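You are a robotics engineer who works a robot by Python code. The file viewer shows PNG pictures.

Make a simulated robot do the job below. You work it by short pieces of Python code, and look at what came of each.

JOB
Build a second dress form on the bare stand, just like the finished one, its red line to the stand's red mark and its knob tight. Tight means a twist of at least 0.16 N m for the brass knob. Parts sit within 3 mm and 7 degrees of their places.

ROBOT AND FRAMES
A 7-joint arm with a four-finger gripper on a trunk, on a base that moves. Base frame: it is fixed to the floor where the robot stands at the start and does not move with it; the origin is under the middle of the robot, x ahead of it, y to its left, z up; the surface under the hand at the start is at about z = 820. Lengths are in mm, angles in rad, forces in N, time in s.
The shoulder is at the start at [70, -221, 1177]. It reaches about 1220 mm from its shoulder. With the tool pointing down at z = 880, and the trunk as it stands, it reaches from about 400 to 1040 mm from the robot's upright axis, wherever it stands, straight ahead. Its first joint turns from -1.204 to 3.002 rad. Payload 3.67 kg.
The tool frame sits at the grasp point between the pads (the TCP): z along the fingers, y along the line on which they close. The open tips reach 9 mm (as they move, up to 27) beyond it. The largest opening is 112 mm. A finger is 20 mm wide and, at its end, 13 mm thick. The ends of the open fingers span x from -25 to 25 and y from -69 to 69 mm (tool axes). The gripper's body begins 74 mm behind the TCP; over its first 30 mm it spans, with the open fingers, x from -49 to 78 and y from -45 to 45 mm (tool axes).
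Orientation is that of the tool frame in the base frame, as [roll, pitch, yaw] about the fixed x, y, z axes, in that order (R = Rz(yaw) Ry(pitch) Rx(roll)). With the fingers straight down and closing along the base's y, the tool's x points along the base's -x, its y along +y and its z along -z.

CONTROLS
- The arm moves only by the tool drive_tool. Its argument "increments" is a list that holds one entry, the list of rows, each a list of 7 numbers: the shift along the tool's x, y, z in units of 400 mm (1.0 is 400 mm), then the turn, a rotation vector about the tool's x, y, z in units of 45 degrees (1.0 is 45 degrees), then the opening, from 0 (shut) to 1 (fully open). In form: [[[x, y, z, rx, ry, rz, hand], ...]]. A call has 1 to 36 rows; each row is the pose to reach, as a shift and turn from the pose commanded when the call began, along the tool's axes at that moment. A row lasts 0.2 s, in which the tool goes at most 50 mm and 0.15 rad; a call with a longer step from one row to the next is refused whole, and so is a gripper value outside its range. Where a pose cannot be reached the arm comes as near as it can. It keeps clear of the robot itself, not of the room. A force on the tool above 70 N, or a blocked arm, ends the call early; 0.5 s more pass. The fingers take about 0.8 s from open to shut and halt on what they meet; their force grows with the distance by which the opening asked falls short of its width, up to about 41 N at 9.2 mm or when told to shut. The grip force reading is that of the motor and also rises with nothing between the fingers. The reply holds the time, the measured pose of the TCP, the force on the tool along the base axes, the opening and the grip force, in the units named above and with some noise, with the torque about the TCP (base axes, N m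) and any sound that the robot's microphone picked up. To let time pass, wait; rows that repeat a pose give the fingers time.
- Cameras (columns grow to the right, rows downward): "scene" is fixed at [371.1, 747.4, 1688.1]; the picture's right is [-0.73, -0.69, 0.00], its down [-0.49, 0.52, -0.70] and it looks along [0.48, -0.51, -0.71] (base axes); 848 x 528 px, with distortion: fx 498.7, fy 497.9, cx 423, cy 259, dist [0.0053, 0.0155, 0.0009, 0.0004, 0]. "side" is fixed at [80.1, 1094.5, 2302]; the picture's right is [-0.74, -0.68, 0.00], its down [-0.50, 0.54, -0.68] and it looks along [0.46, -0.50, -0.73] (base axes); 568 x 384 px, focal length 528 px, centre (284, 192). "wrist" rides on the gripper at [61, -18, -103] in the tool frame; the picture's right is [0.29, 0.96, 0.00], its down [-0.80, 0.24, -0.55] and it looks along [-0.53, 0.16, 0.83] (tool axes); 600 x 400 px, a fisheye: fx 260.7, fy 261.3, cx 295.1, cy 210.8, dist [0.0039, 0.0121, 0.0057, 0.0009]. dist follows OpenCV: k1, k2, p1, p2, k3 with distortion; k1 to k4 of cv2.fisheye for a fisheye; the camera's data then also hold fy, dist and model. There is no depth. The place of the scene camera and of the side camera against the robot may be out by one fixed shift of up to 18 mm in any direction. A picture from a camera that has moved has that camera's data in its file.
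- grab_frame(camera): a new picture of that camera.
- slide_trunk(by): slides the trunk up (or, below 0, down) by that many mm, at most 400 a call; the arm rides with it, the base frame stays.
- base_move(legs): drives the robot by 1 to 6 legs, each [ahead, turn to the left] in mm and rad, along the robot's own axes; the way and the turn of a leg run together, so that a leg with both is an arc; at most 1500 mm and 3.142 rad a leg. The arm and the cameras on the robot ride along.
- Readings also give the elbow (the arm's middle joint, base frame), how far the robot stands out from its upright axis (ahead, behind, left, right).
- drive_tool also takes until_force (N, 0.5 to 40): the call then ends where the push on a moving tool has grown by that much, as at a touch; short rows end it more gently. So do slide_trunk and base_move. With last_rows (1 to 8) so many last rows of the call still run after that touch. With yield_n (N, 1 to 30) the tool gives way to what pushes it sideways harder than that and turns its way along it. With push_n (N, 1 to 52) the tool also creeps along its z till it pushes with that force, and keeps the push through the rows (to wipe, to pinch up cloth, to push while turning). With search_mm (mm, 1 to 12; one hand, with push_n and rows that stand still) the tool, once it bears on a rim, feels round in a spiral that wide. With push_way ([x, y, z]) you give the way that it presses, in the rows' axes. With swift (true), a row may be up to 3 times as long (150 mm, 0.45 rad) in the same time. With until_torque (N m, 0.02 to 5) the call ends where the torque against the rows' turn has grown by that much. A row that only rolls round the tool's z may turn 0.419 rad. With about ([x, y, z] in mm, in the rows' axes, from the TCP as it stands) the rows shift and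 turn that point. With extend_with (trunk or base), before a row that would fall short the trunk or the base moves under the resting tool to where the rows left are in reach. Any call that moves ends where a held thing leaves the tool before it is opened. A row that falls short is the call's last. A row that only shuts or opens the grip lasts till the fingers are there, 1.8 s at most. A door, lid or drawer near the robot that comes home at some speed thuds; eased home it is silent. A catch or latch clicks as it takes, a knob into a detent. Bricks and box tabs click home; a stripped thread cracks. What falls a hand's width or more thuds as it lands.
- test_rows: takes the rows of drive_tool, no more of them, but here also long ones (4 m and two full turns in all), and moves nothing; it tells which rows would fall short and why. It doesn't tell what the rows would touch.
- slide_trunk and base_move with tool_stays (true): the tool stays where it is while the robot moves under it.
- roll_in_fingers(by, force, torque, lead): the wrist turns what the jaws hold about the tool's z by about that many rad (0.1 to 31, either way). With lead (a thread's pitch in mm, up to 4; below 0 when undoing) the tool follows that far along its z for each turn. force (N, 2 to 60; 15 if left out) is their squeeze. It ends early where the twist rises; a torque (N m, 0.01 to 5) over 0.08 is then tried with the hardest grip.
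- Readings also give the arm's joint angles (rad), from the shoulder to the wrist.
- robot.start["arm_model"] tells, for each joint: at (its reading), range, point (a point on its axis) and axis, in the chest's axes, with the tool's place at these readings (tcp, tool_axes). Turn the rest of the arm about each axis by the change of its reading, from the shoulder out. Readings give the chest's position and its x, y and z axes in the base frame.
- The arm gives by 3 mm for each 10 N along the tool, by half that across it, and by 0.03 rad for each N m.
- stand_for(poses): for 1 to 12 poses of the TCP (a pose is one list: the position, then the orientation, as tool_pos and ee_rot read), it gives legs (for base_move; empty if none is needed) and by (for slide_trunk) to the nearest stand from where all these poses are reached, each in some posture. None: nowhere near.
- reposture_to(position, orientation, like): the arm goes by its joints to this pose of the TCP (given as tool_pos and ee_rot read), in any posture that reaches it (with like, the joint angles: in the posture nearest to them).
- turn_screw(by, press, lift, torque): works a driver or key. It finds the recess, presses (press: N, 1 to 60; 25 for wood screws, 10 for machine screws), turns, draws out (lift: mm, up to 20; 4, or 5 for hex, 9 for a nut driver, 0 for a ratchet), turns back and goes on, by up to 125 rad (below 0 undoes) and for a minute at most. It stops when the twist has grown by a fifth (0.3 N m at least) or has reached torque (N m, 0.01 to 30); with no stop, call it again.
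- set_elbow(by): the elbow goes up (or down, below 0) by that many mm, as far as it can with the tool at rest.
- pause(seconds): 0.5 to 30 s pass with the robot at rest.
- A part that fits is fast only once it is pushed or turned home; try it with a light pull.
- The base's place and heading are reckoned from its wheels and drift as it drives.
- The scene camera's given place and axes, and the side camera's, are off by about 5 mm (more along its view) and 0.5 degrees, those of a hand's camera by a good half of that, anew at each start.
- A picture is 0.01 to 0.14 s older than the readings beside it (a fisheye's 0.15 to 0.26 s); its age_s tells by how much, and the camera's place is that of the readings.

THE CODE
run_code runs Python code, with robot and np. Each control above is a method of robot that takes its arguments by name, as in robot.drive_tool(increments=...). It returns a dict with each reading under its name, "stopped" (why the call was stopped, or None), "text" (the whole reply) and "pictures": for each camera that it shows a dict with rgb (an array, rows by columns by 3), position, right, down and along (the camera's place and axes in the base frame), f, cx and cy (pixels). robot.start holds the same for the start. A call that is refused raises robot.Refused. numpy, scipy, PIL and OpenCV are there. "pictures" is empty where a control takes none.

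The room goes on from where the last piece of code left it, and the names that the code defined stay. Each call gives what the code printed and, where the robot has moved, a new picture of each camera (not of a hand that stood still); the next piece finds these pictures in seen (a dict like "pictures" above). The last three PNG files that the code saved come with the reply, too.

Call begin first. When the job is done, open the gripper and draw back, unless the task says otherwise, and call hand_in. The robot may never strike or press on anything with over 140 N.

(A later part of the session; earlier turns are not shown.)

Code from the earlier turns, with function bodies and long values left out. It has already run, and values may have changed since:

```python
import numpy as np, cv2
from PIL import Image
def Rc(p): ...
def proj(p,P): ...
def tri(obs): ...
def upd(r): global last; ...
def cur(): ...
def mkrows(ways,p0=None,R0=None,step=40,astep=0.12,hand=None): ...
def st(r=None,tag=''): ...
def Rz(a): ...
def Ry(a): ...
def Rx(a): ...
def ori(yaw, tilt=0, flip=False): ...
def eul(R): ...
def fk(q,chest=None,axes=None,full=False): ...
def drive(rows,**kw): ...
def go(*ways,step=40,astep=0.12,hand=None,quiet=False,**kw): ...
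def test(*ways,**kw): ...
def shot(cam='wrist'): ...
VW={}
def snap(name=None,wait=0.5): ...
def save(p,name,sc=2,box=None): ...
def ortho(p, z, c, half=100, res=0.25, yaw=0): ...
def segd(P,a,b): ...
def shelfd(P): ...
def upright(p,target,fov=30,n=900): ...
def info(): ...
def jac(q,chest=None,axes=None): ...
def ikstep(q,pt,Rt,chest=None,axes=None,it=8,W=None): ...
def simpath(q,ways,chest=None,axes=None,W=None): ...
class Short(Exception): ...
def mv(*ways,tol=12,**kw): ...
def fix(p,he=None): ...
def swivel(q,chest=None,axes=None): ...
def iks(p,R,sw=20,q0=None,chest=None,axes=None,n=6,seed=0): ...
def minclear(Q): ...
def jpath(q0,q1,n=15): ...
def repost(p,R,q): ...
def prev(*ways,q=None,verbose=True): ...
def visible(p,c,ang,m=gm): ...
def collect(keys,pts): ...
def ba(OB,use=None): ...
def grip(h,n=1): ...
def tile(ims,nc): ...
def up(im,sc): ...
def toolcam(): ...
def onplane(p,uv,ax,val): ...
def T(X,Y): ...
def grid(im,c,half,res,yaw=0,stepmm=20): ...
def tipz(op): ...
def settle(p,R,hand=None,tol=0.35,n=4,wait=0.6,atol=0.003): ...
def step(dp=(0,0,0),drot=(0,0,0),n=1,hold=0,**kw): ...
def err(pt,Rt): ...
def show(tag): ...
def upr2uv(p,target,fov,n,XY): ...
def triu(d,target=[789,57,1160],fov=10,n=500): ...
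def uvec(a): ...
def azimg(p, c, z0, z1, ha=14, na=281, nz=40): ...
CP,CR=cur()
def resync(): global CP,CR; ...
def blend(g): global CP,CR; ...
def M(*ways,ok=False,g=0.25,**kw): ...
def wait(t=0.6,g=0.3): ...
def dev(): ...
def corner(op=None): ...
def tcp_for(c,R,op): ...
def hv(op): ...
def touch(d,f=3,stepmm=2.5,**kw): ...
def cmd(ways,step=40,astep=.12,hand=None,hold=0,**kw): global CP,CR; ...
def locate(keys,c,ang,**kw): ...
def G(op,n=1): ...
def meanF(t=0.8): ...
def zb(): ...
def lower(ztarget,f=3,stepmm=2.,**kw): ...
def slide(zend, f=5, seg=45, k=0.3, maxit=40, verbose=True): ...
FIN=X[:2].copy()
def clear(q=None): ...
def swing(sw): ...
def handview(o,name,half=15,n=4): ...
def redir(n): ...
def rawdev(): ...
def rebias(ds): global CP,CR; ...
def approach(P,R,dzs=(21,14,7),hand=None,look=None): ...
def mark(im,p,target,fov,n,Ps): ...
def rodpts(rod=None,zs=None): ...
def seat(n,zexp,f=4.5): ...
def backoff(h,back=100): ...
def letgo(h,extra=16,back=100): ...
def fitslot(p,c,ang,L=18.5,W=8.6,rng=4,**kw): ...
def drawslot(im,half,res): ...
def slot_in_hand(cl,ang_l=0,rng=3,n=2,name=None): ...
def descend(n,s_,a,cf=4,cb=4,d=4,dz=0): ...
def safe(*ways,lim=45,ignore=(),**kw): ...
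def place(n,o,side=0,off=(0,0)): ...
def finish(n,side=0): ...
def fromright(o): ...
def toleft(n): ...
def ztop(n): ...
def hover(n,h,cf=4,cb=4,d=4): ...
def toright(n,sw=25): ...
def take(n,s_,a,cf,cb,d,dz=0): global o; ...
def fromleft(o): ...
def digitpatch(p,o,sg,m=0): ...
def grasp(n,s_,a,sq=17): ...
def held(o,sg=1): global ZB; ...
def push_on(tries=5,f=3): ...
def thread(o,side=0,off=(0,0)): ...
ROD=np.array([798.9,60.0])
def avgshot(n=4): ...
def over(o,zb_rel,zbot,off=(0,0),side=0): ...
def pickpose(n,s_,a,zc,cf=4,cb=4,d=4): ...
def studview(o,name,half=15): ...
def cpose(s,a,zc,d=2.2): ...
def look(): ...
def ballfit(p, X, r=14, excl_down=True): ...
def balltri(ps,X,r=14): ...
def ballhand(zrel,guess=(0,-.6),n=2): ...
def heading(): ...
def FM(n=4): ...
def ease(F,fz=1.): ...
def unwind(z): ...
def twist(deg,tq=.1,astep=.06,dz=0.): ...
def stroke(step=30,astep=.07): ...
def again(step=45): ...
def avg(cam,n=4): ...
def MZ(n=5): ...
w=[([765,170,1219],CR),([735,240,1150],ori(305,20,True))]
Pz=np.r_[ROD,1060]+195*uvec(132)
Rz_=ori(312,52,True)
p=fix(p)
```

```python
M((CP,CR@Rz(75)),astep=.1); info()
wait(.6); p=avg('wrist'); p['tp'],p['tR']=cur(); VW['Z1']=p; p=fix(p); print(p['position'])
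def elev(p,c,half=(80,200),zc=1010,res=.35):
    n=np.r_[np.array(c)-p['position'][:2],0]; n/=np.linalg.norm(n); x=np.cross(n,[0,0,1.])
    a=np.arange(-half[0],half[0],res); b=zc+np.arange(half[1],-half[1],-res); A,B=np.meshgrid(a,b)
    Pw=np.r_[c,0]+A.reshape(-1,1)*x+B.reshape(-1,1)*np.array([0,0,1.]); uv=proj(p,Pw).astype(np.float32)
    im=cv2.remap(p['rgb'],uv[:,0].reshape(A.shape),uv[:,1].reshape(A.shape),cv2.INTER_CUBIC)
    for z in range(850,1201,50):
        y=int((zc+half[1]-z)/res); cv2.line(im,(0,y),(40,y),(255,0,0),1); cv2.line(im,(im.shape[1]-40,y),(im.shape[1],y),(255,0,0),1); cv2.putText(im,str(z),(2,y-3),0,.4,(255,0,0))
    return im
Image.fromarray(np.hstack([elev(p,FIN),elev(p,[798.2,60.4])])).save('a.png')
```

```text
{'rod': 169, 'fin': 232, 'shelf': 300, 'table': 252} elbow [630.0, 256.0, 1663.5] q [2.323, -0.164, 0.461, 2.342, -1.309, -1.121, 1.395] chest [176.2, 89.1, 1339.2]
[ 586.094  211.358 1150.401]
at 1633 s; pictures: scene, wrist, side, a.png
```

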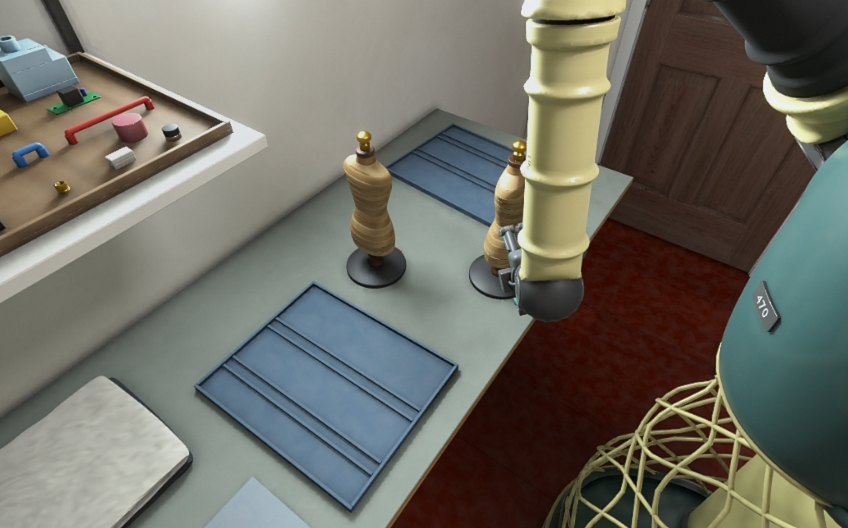

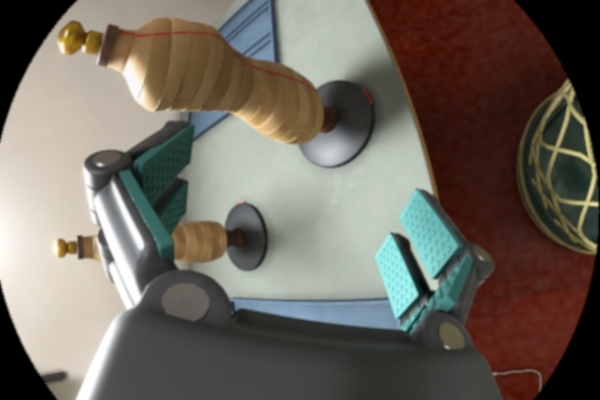

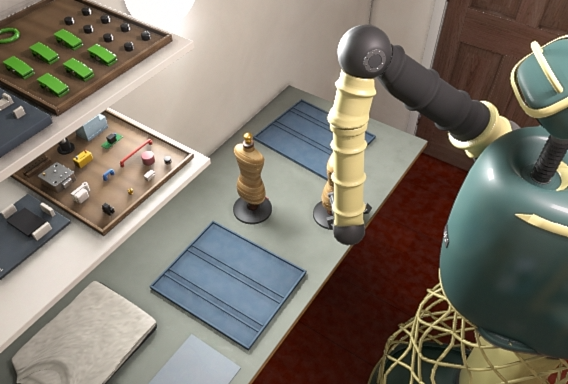

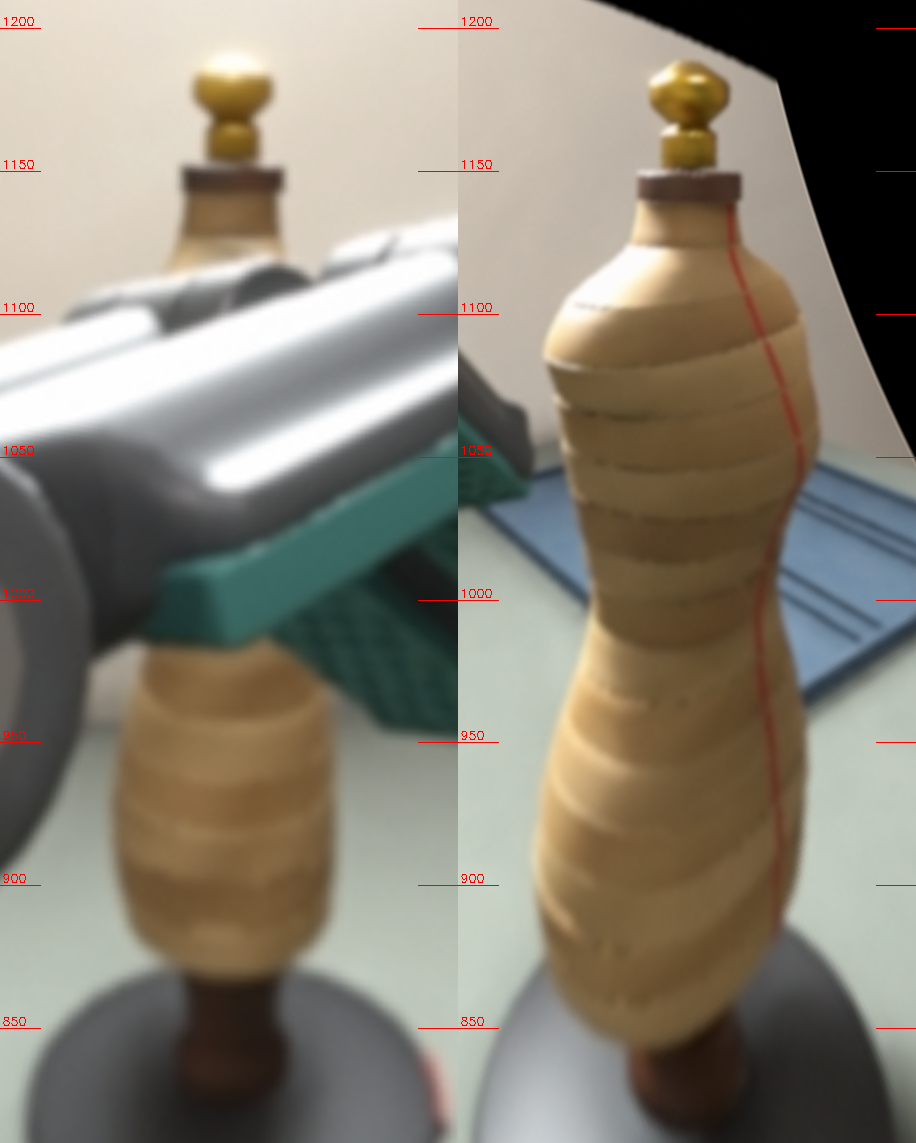

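```python
def elev2(p,c,zc=1155,half=(30,42),res=.08):
    n=np.r_[np.array(c)-p['position'][:2],0]; n/=np.linalg.norm(n); x=np.cross(n,[0,0,1.])
    a=np.arange(-half[0],half[0],res); b=zc+np.arange(half[1],-half[1],-res); A,B=np.meshgrid(a,b)
    Pw=np.r_[c,0]+A.reshape(-1,1)*x+B.reshape(-1,1)*np.array([0,0,1.]); uv=proj(p,Pw).astype(np.float32)
    im=cv2.remap(p['rgb'],uv[:,0].reshape(A.shape),uv[:,1].reshape(A.shape),cv2.INTER_CUBIC)
    for z in range(1120,1196,10):
        y=int((zc+half[1]-z)/res); cv2.line(im,(0,y),(90,y),(255,0,0),1); cv2.line(im,(im.shape[1]-90,y),(im.shape[1],y),(255,0,0),1); cv2.putText(im,str(z),(2,y-3),0,.5,(255,0,0))
    return im
Image.fromarray(np.hstack([elev2(p,FIN),elev2(p,[798.2,60.4])])).save('a.png')
# old close views of the finished form
for k in ('F0','F1','F2','F3','F4','C0','C1','C2','C3','C4','C5','C6','C7','C8','cap0','cap1','V0','V1','k0','W0','W1','W2','over15'):
    print(k,fix(VW[k])['position'].round(0))
```

```text
F0 [749. 192. 986.]
F1 [780. 256. 967.]
F2 [803. 258. 863.]
F3 [ 801.  259. 1040.]
F4 [ 828.  255. 1139.]
C0 [ 993. -207. 1124.]
C1 [1097. -166. 1033.]
C2 [1002. -209. 1035.]
C3 [1046. -304. 1036.]
C4 [1123. -314. 1034.]
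C5 [1126. -240. 1055.]
C6 [1129. -187. 1039.]
C7 [1183. -149. 1011.]
C8 [1043. -213. 1044.]
cap0 [ 777.   62. 1325.]
cap1 [ 796.   10. 1331.]
V0 [ 839.    6. 1300.]
V1 [ 837.    7. 1314.]
k0 [ 838.    5. 1300.]
W0 [ 818.   62. 1309.]
W1 [ 825.   49. 1309.]
W2 [ 828.   34. 1315.]
Traceback (most recent call last):
  File "code150", line 12, in <module>
    print(k,fix(VW[k])['position'].round(0))
                ~~^^^
KeyError: 'over15'
at 1633 s; pictures: a.png
```

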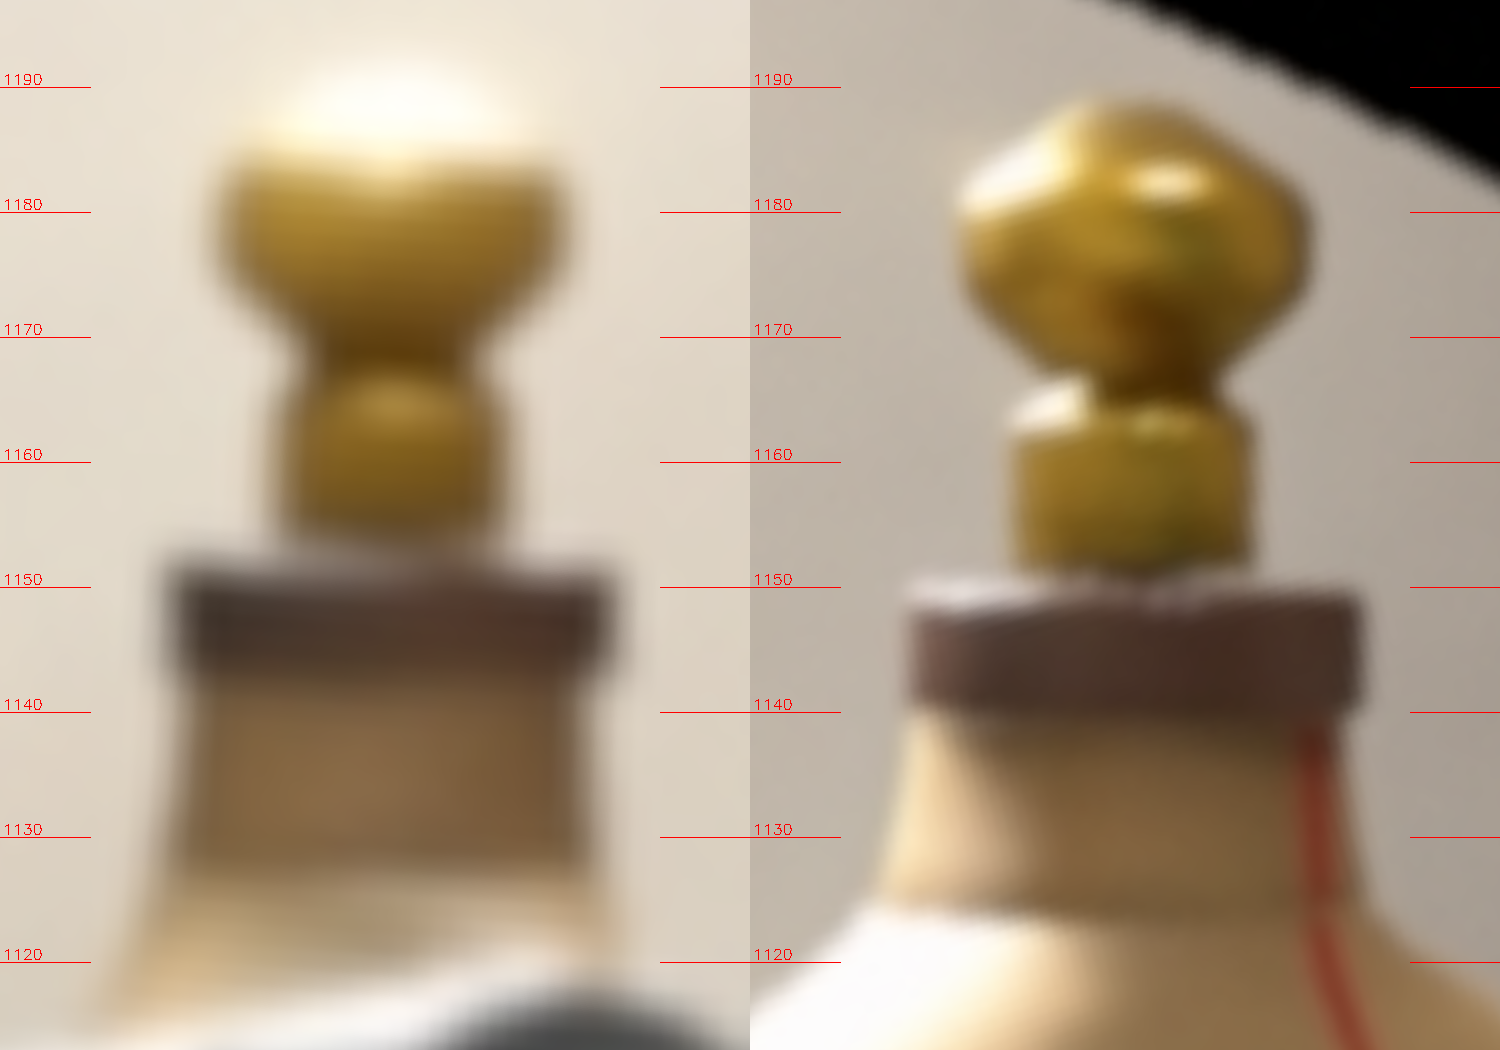

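```python
M((CP,CR@Rz(-75)),astep=.1); info()
w=[([715,290,1090],ori(300,30,True)),([730,400,1100],ori(285,10,True))]
Q=prev(*w)
safe(*w,lim=40,ignore=('table',))
wait(1.0)
sc=avg('scene',6); sd=avg('side',6); p=avg('wrist'); p['tp'],p['tR']=cur(); p=fix(p)
Image.fromarray(cv2.resize(sc['rgb'],None,fx=2,fy=2,interpolation=cv2.INTER_CUBIC)).save('a.png')
# same measure for both forms: foot centre from the foot's rim, then the knob's height over it
ims=[]
for c in (FIN,ROD):
    ims.append(grid(ortho(sc,830,c,90,.25),0,90,.25,stepmm=10))
Image.fromarray(np.hstack(ims)).save('b.png')
Image.fromarray(np.hstack([elev(sc,FIN),elev(sc,ROD)])).save('c.png')
st()
```

```text
{'rod': 169, 'fin': 226, 'shelf': 285, 'table': 252} elbow [679.0, 220.2, 1647.3] q [2.267, -0.052, 0.524, 2.346, -1.367, -1.26, 0.115] chest [175.6, 88.3, 1337.3]
 prev: end [ 2.236  0.298  0.715  1.979 -1.081 -1.01  -0.028] sw 40 margin [0.66 0.4  1.85 0.2  1.52 0.77 2.91] min|q6| 1.01 {'rod': 170, 'fin': 182, 'shelf': 154, 'table': 263}
 prev: end [ 2.236  0.298  0.715  1.979 -1.081 -1.01  -0.028] sw 40 margin [0.66 0.4  1.85 0.2  1.52 0.77 2.91] min|q6| 1.01 {'rod': 170, 'fin': 182, 'shelf': 154, 'table': 263}
   {'rod': 231, 'fin': 204, 'shelf': 143, 'table': 335} elbow [774.8, 71.5, 1626.4] q [2.236, 0.298, 0.719, 1.976, -1.079, -1.019, -0.033] chest [176.0, 87.9, 1337.8]
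 t 1639.0 pos [731.3, 400.2, 1101.9] rot [3.141, -0.176, -1.303] F [-1.0, -0.6, 0.7] M [-0.04, 0.02, -0.01] op 111.6 ff 0.1 stop None []
at 1639 s; pictures: scene, wrist, side, a.png, b.png, c.png
```

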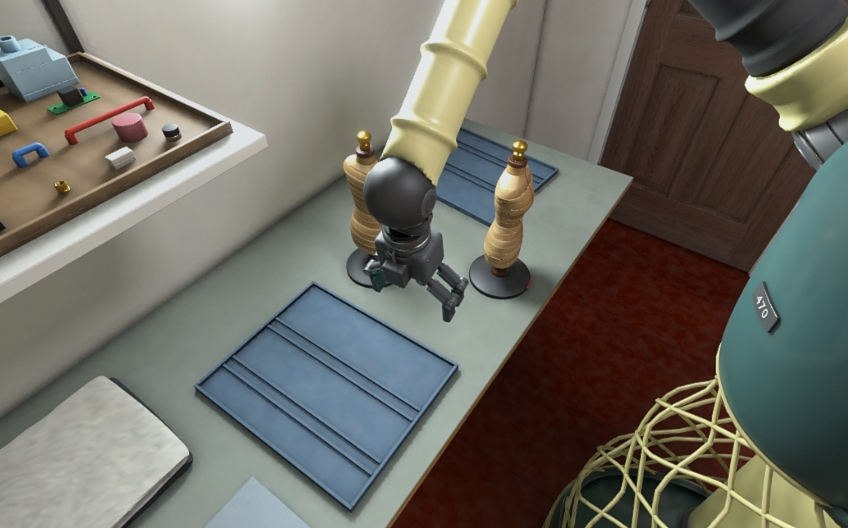

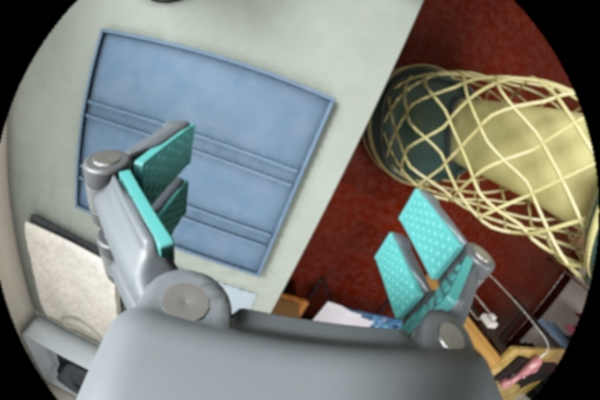

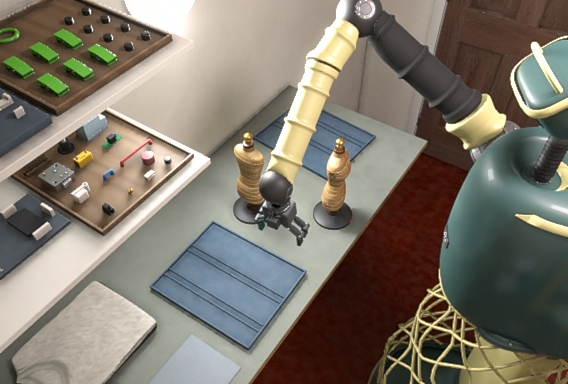

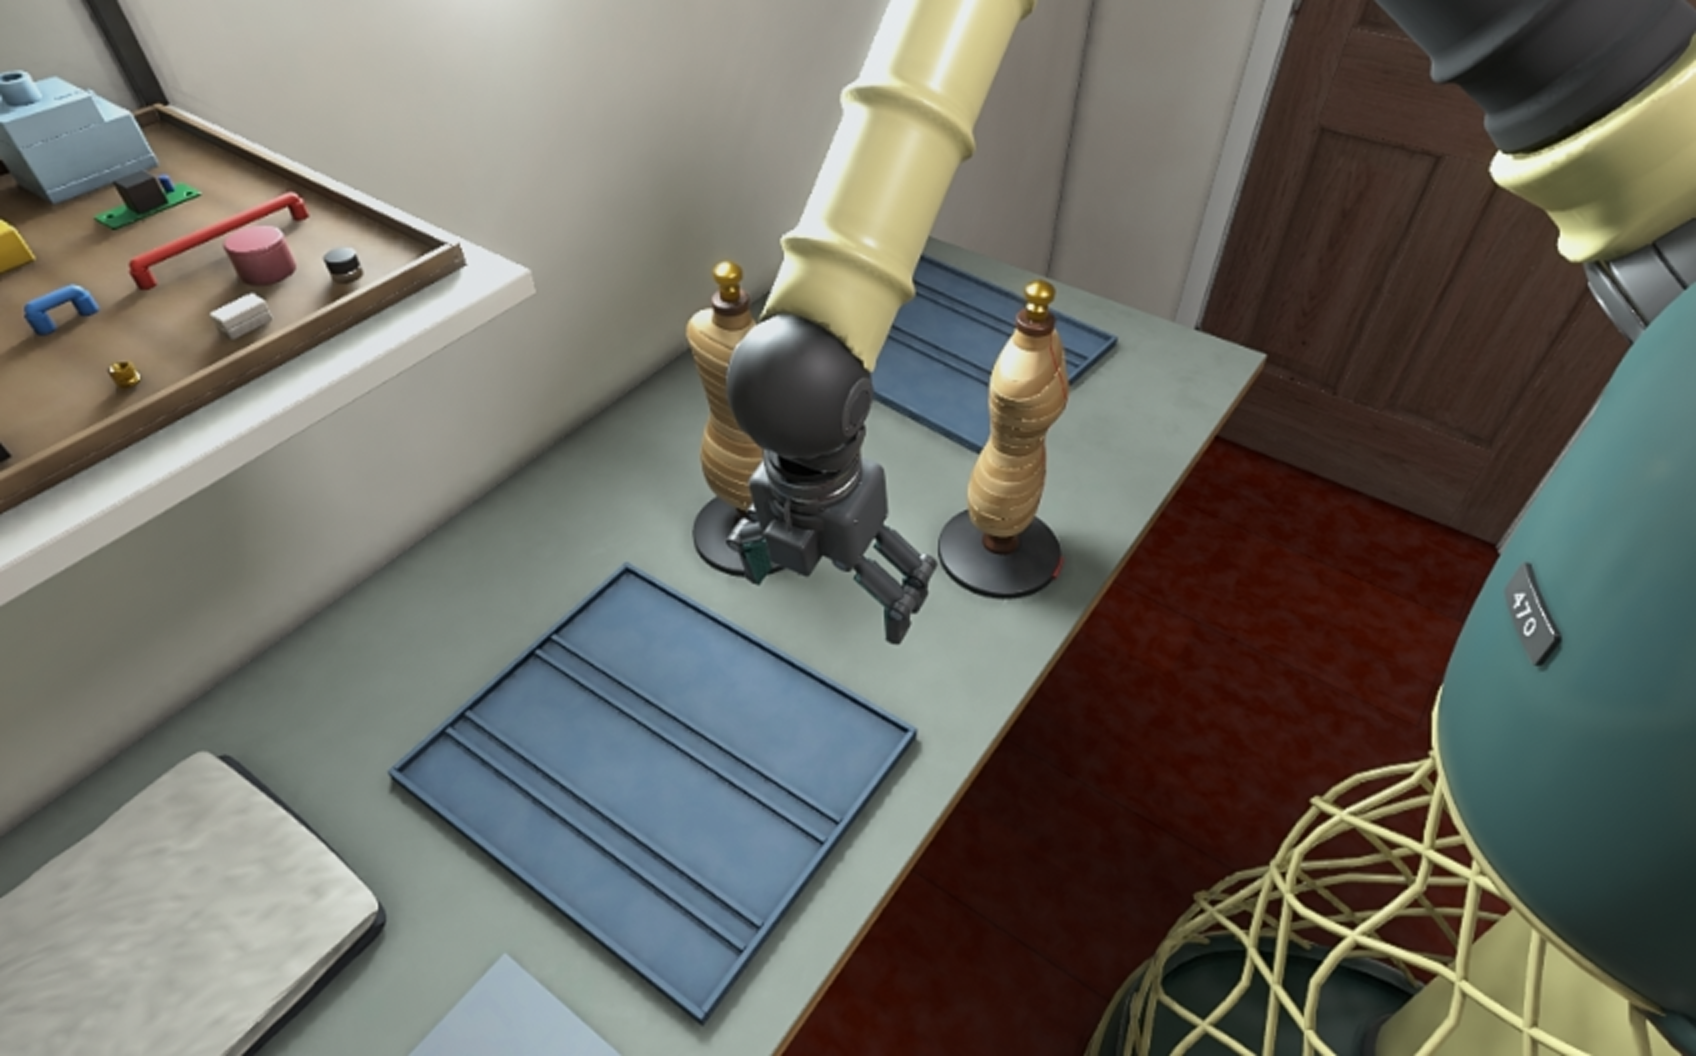

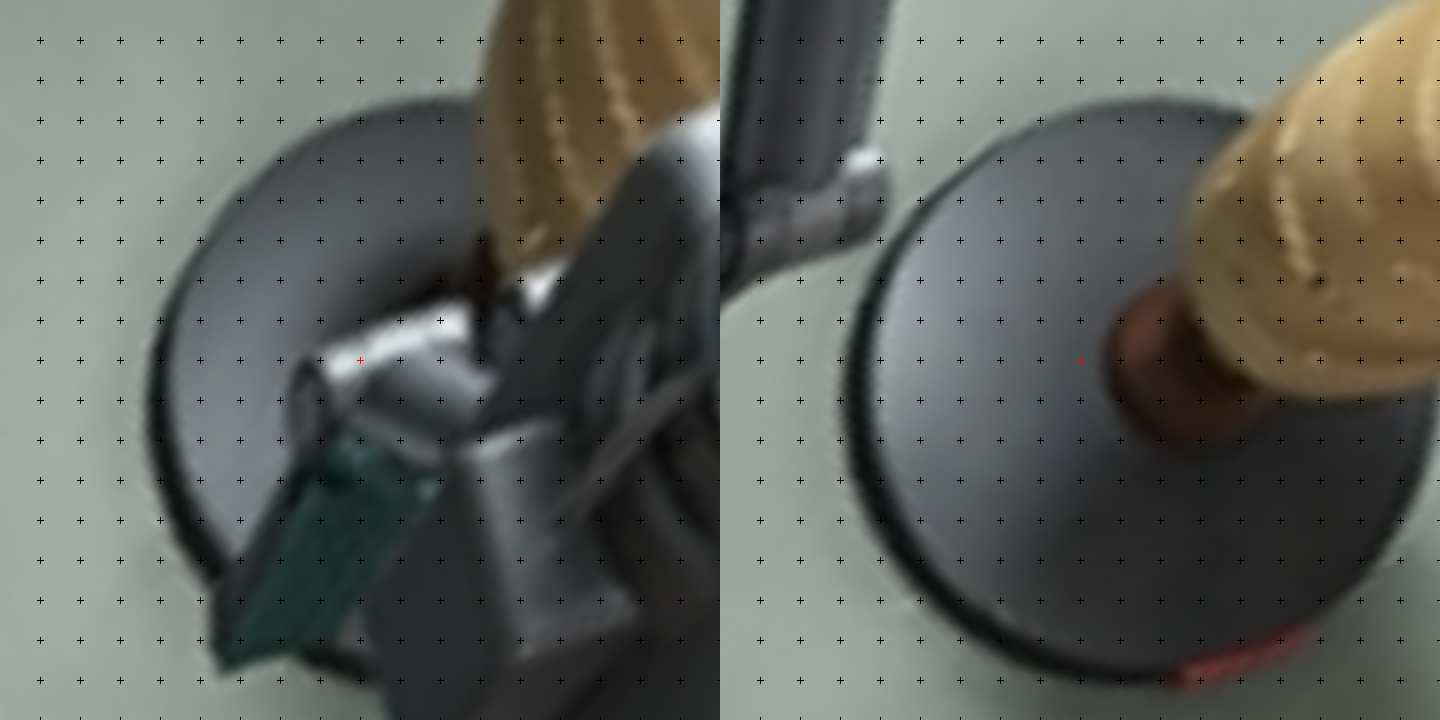

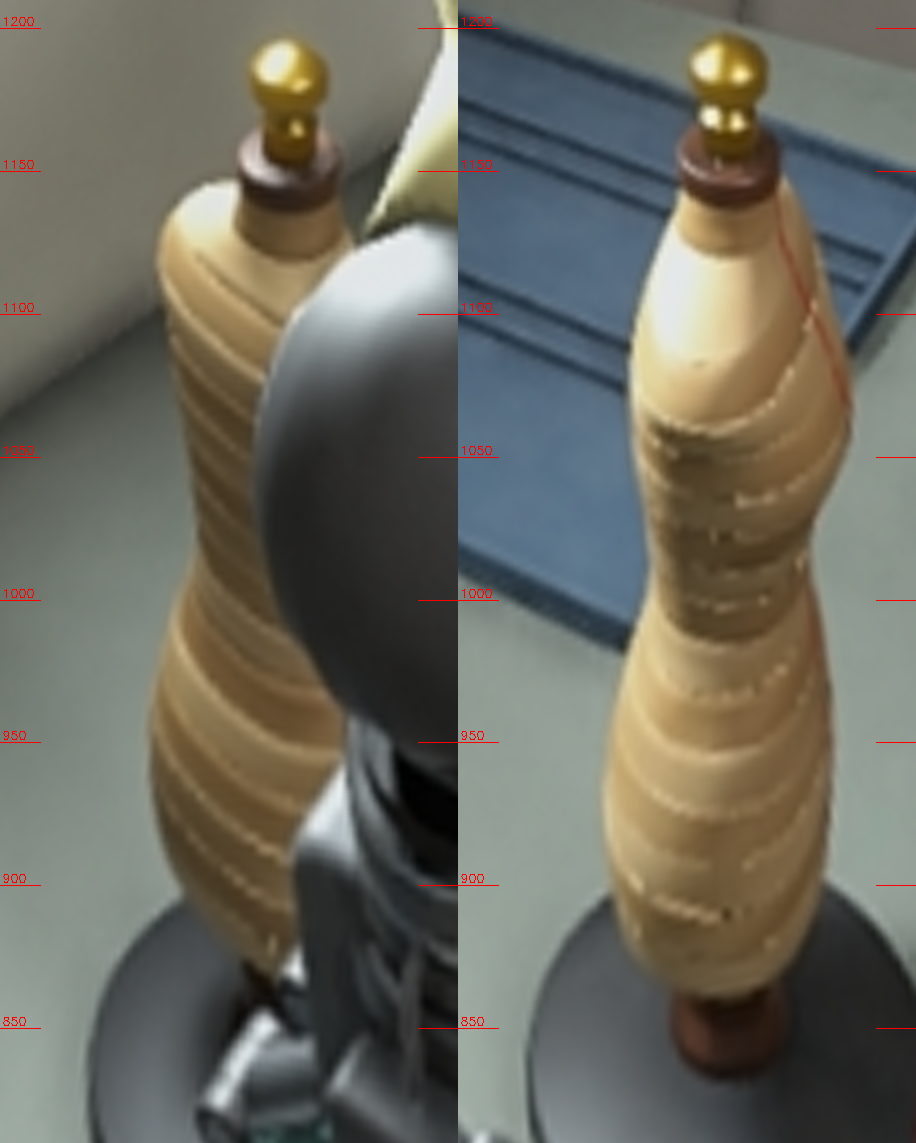

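Request:
hand_in()

```text
Handed in.
```

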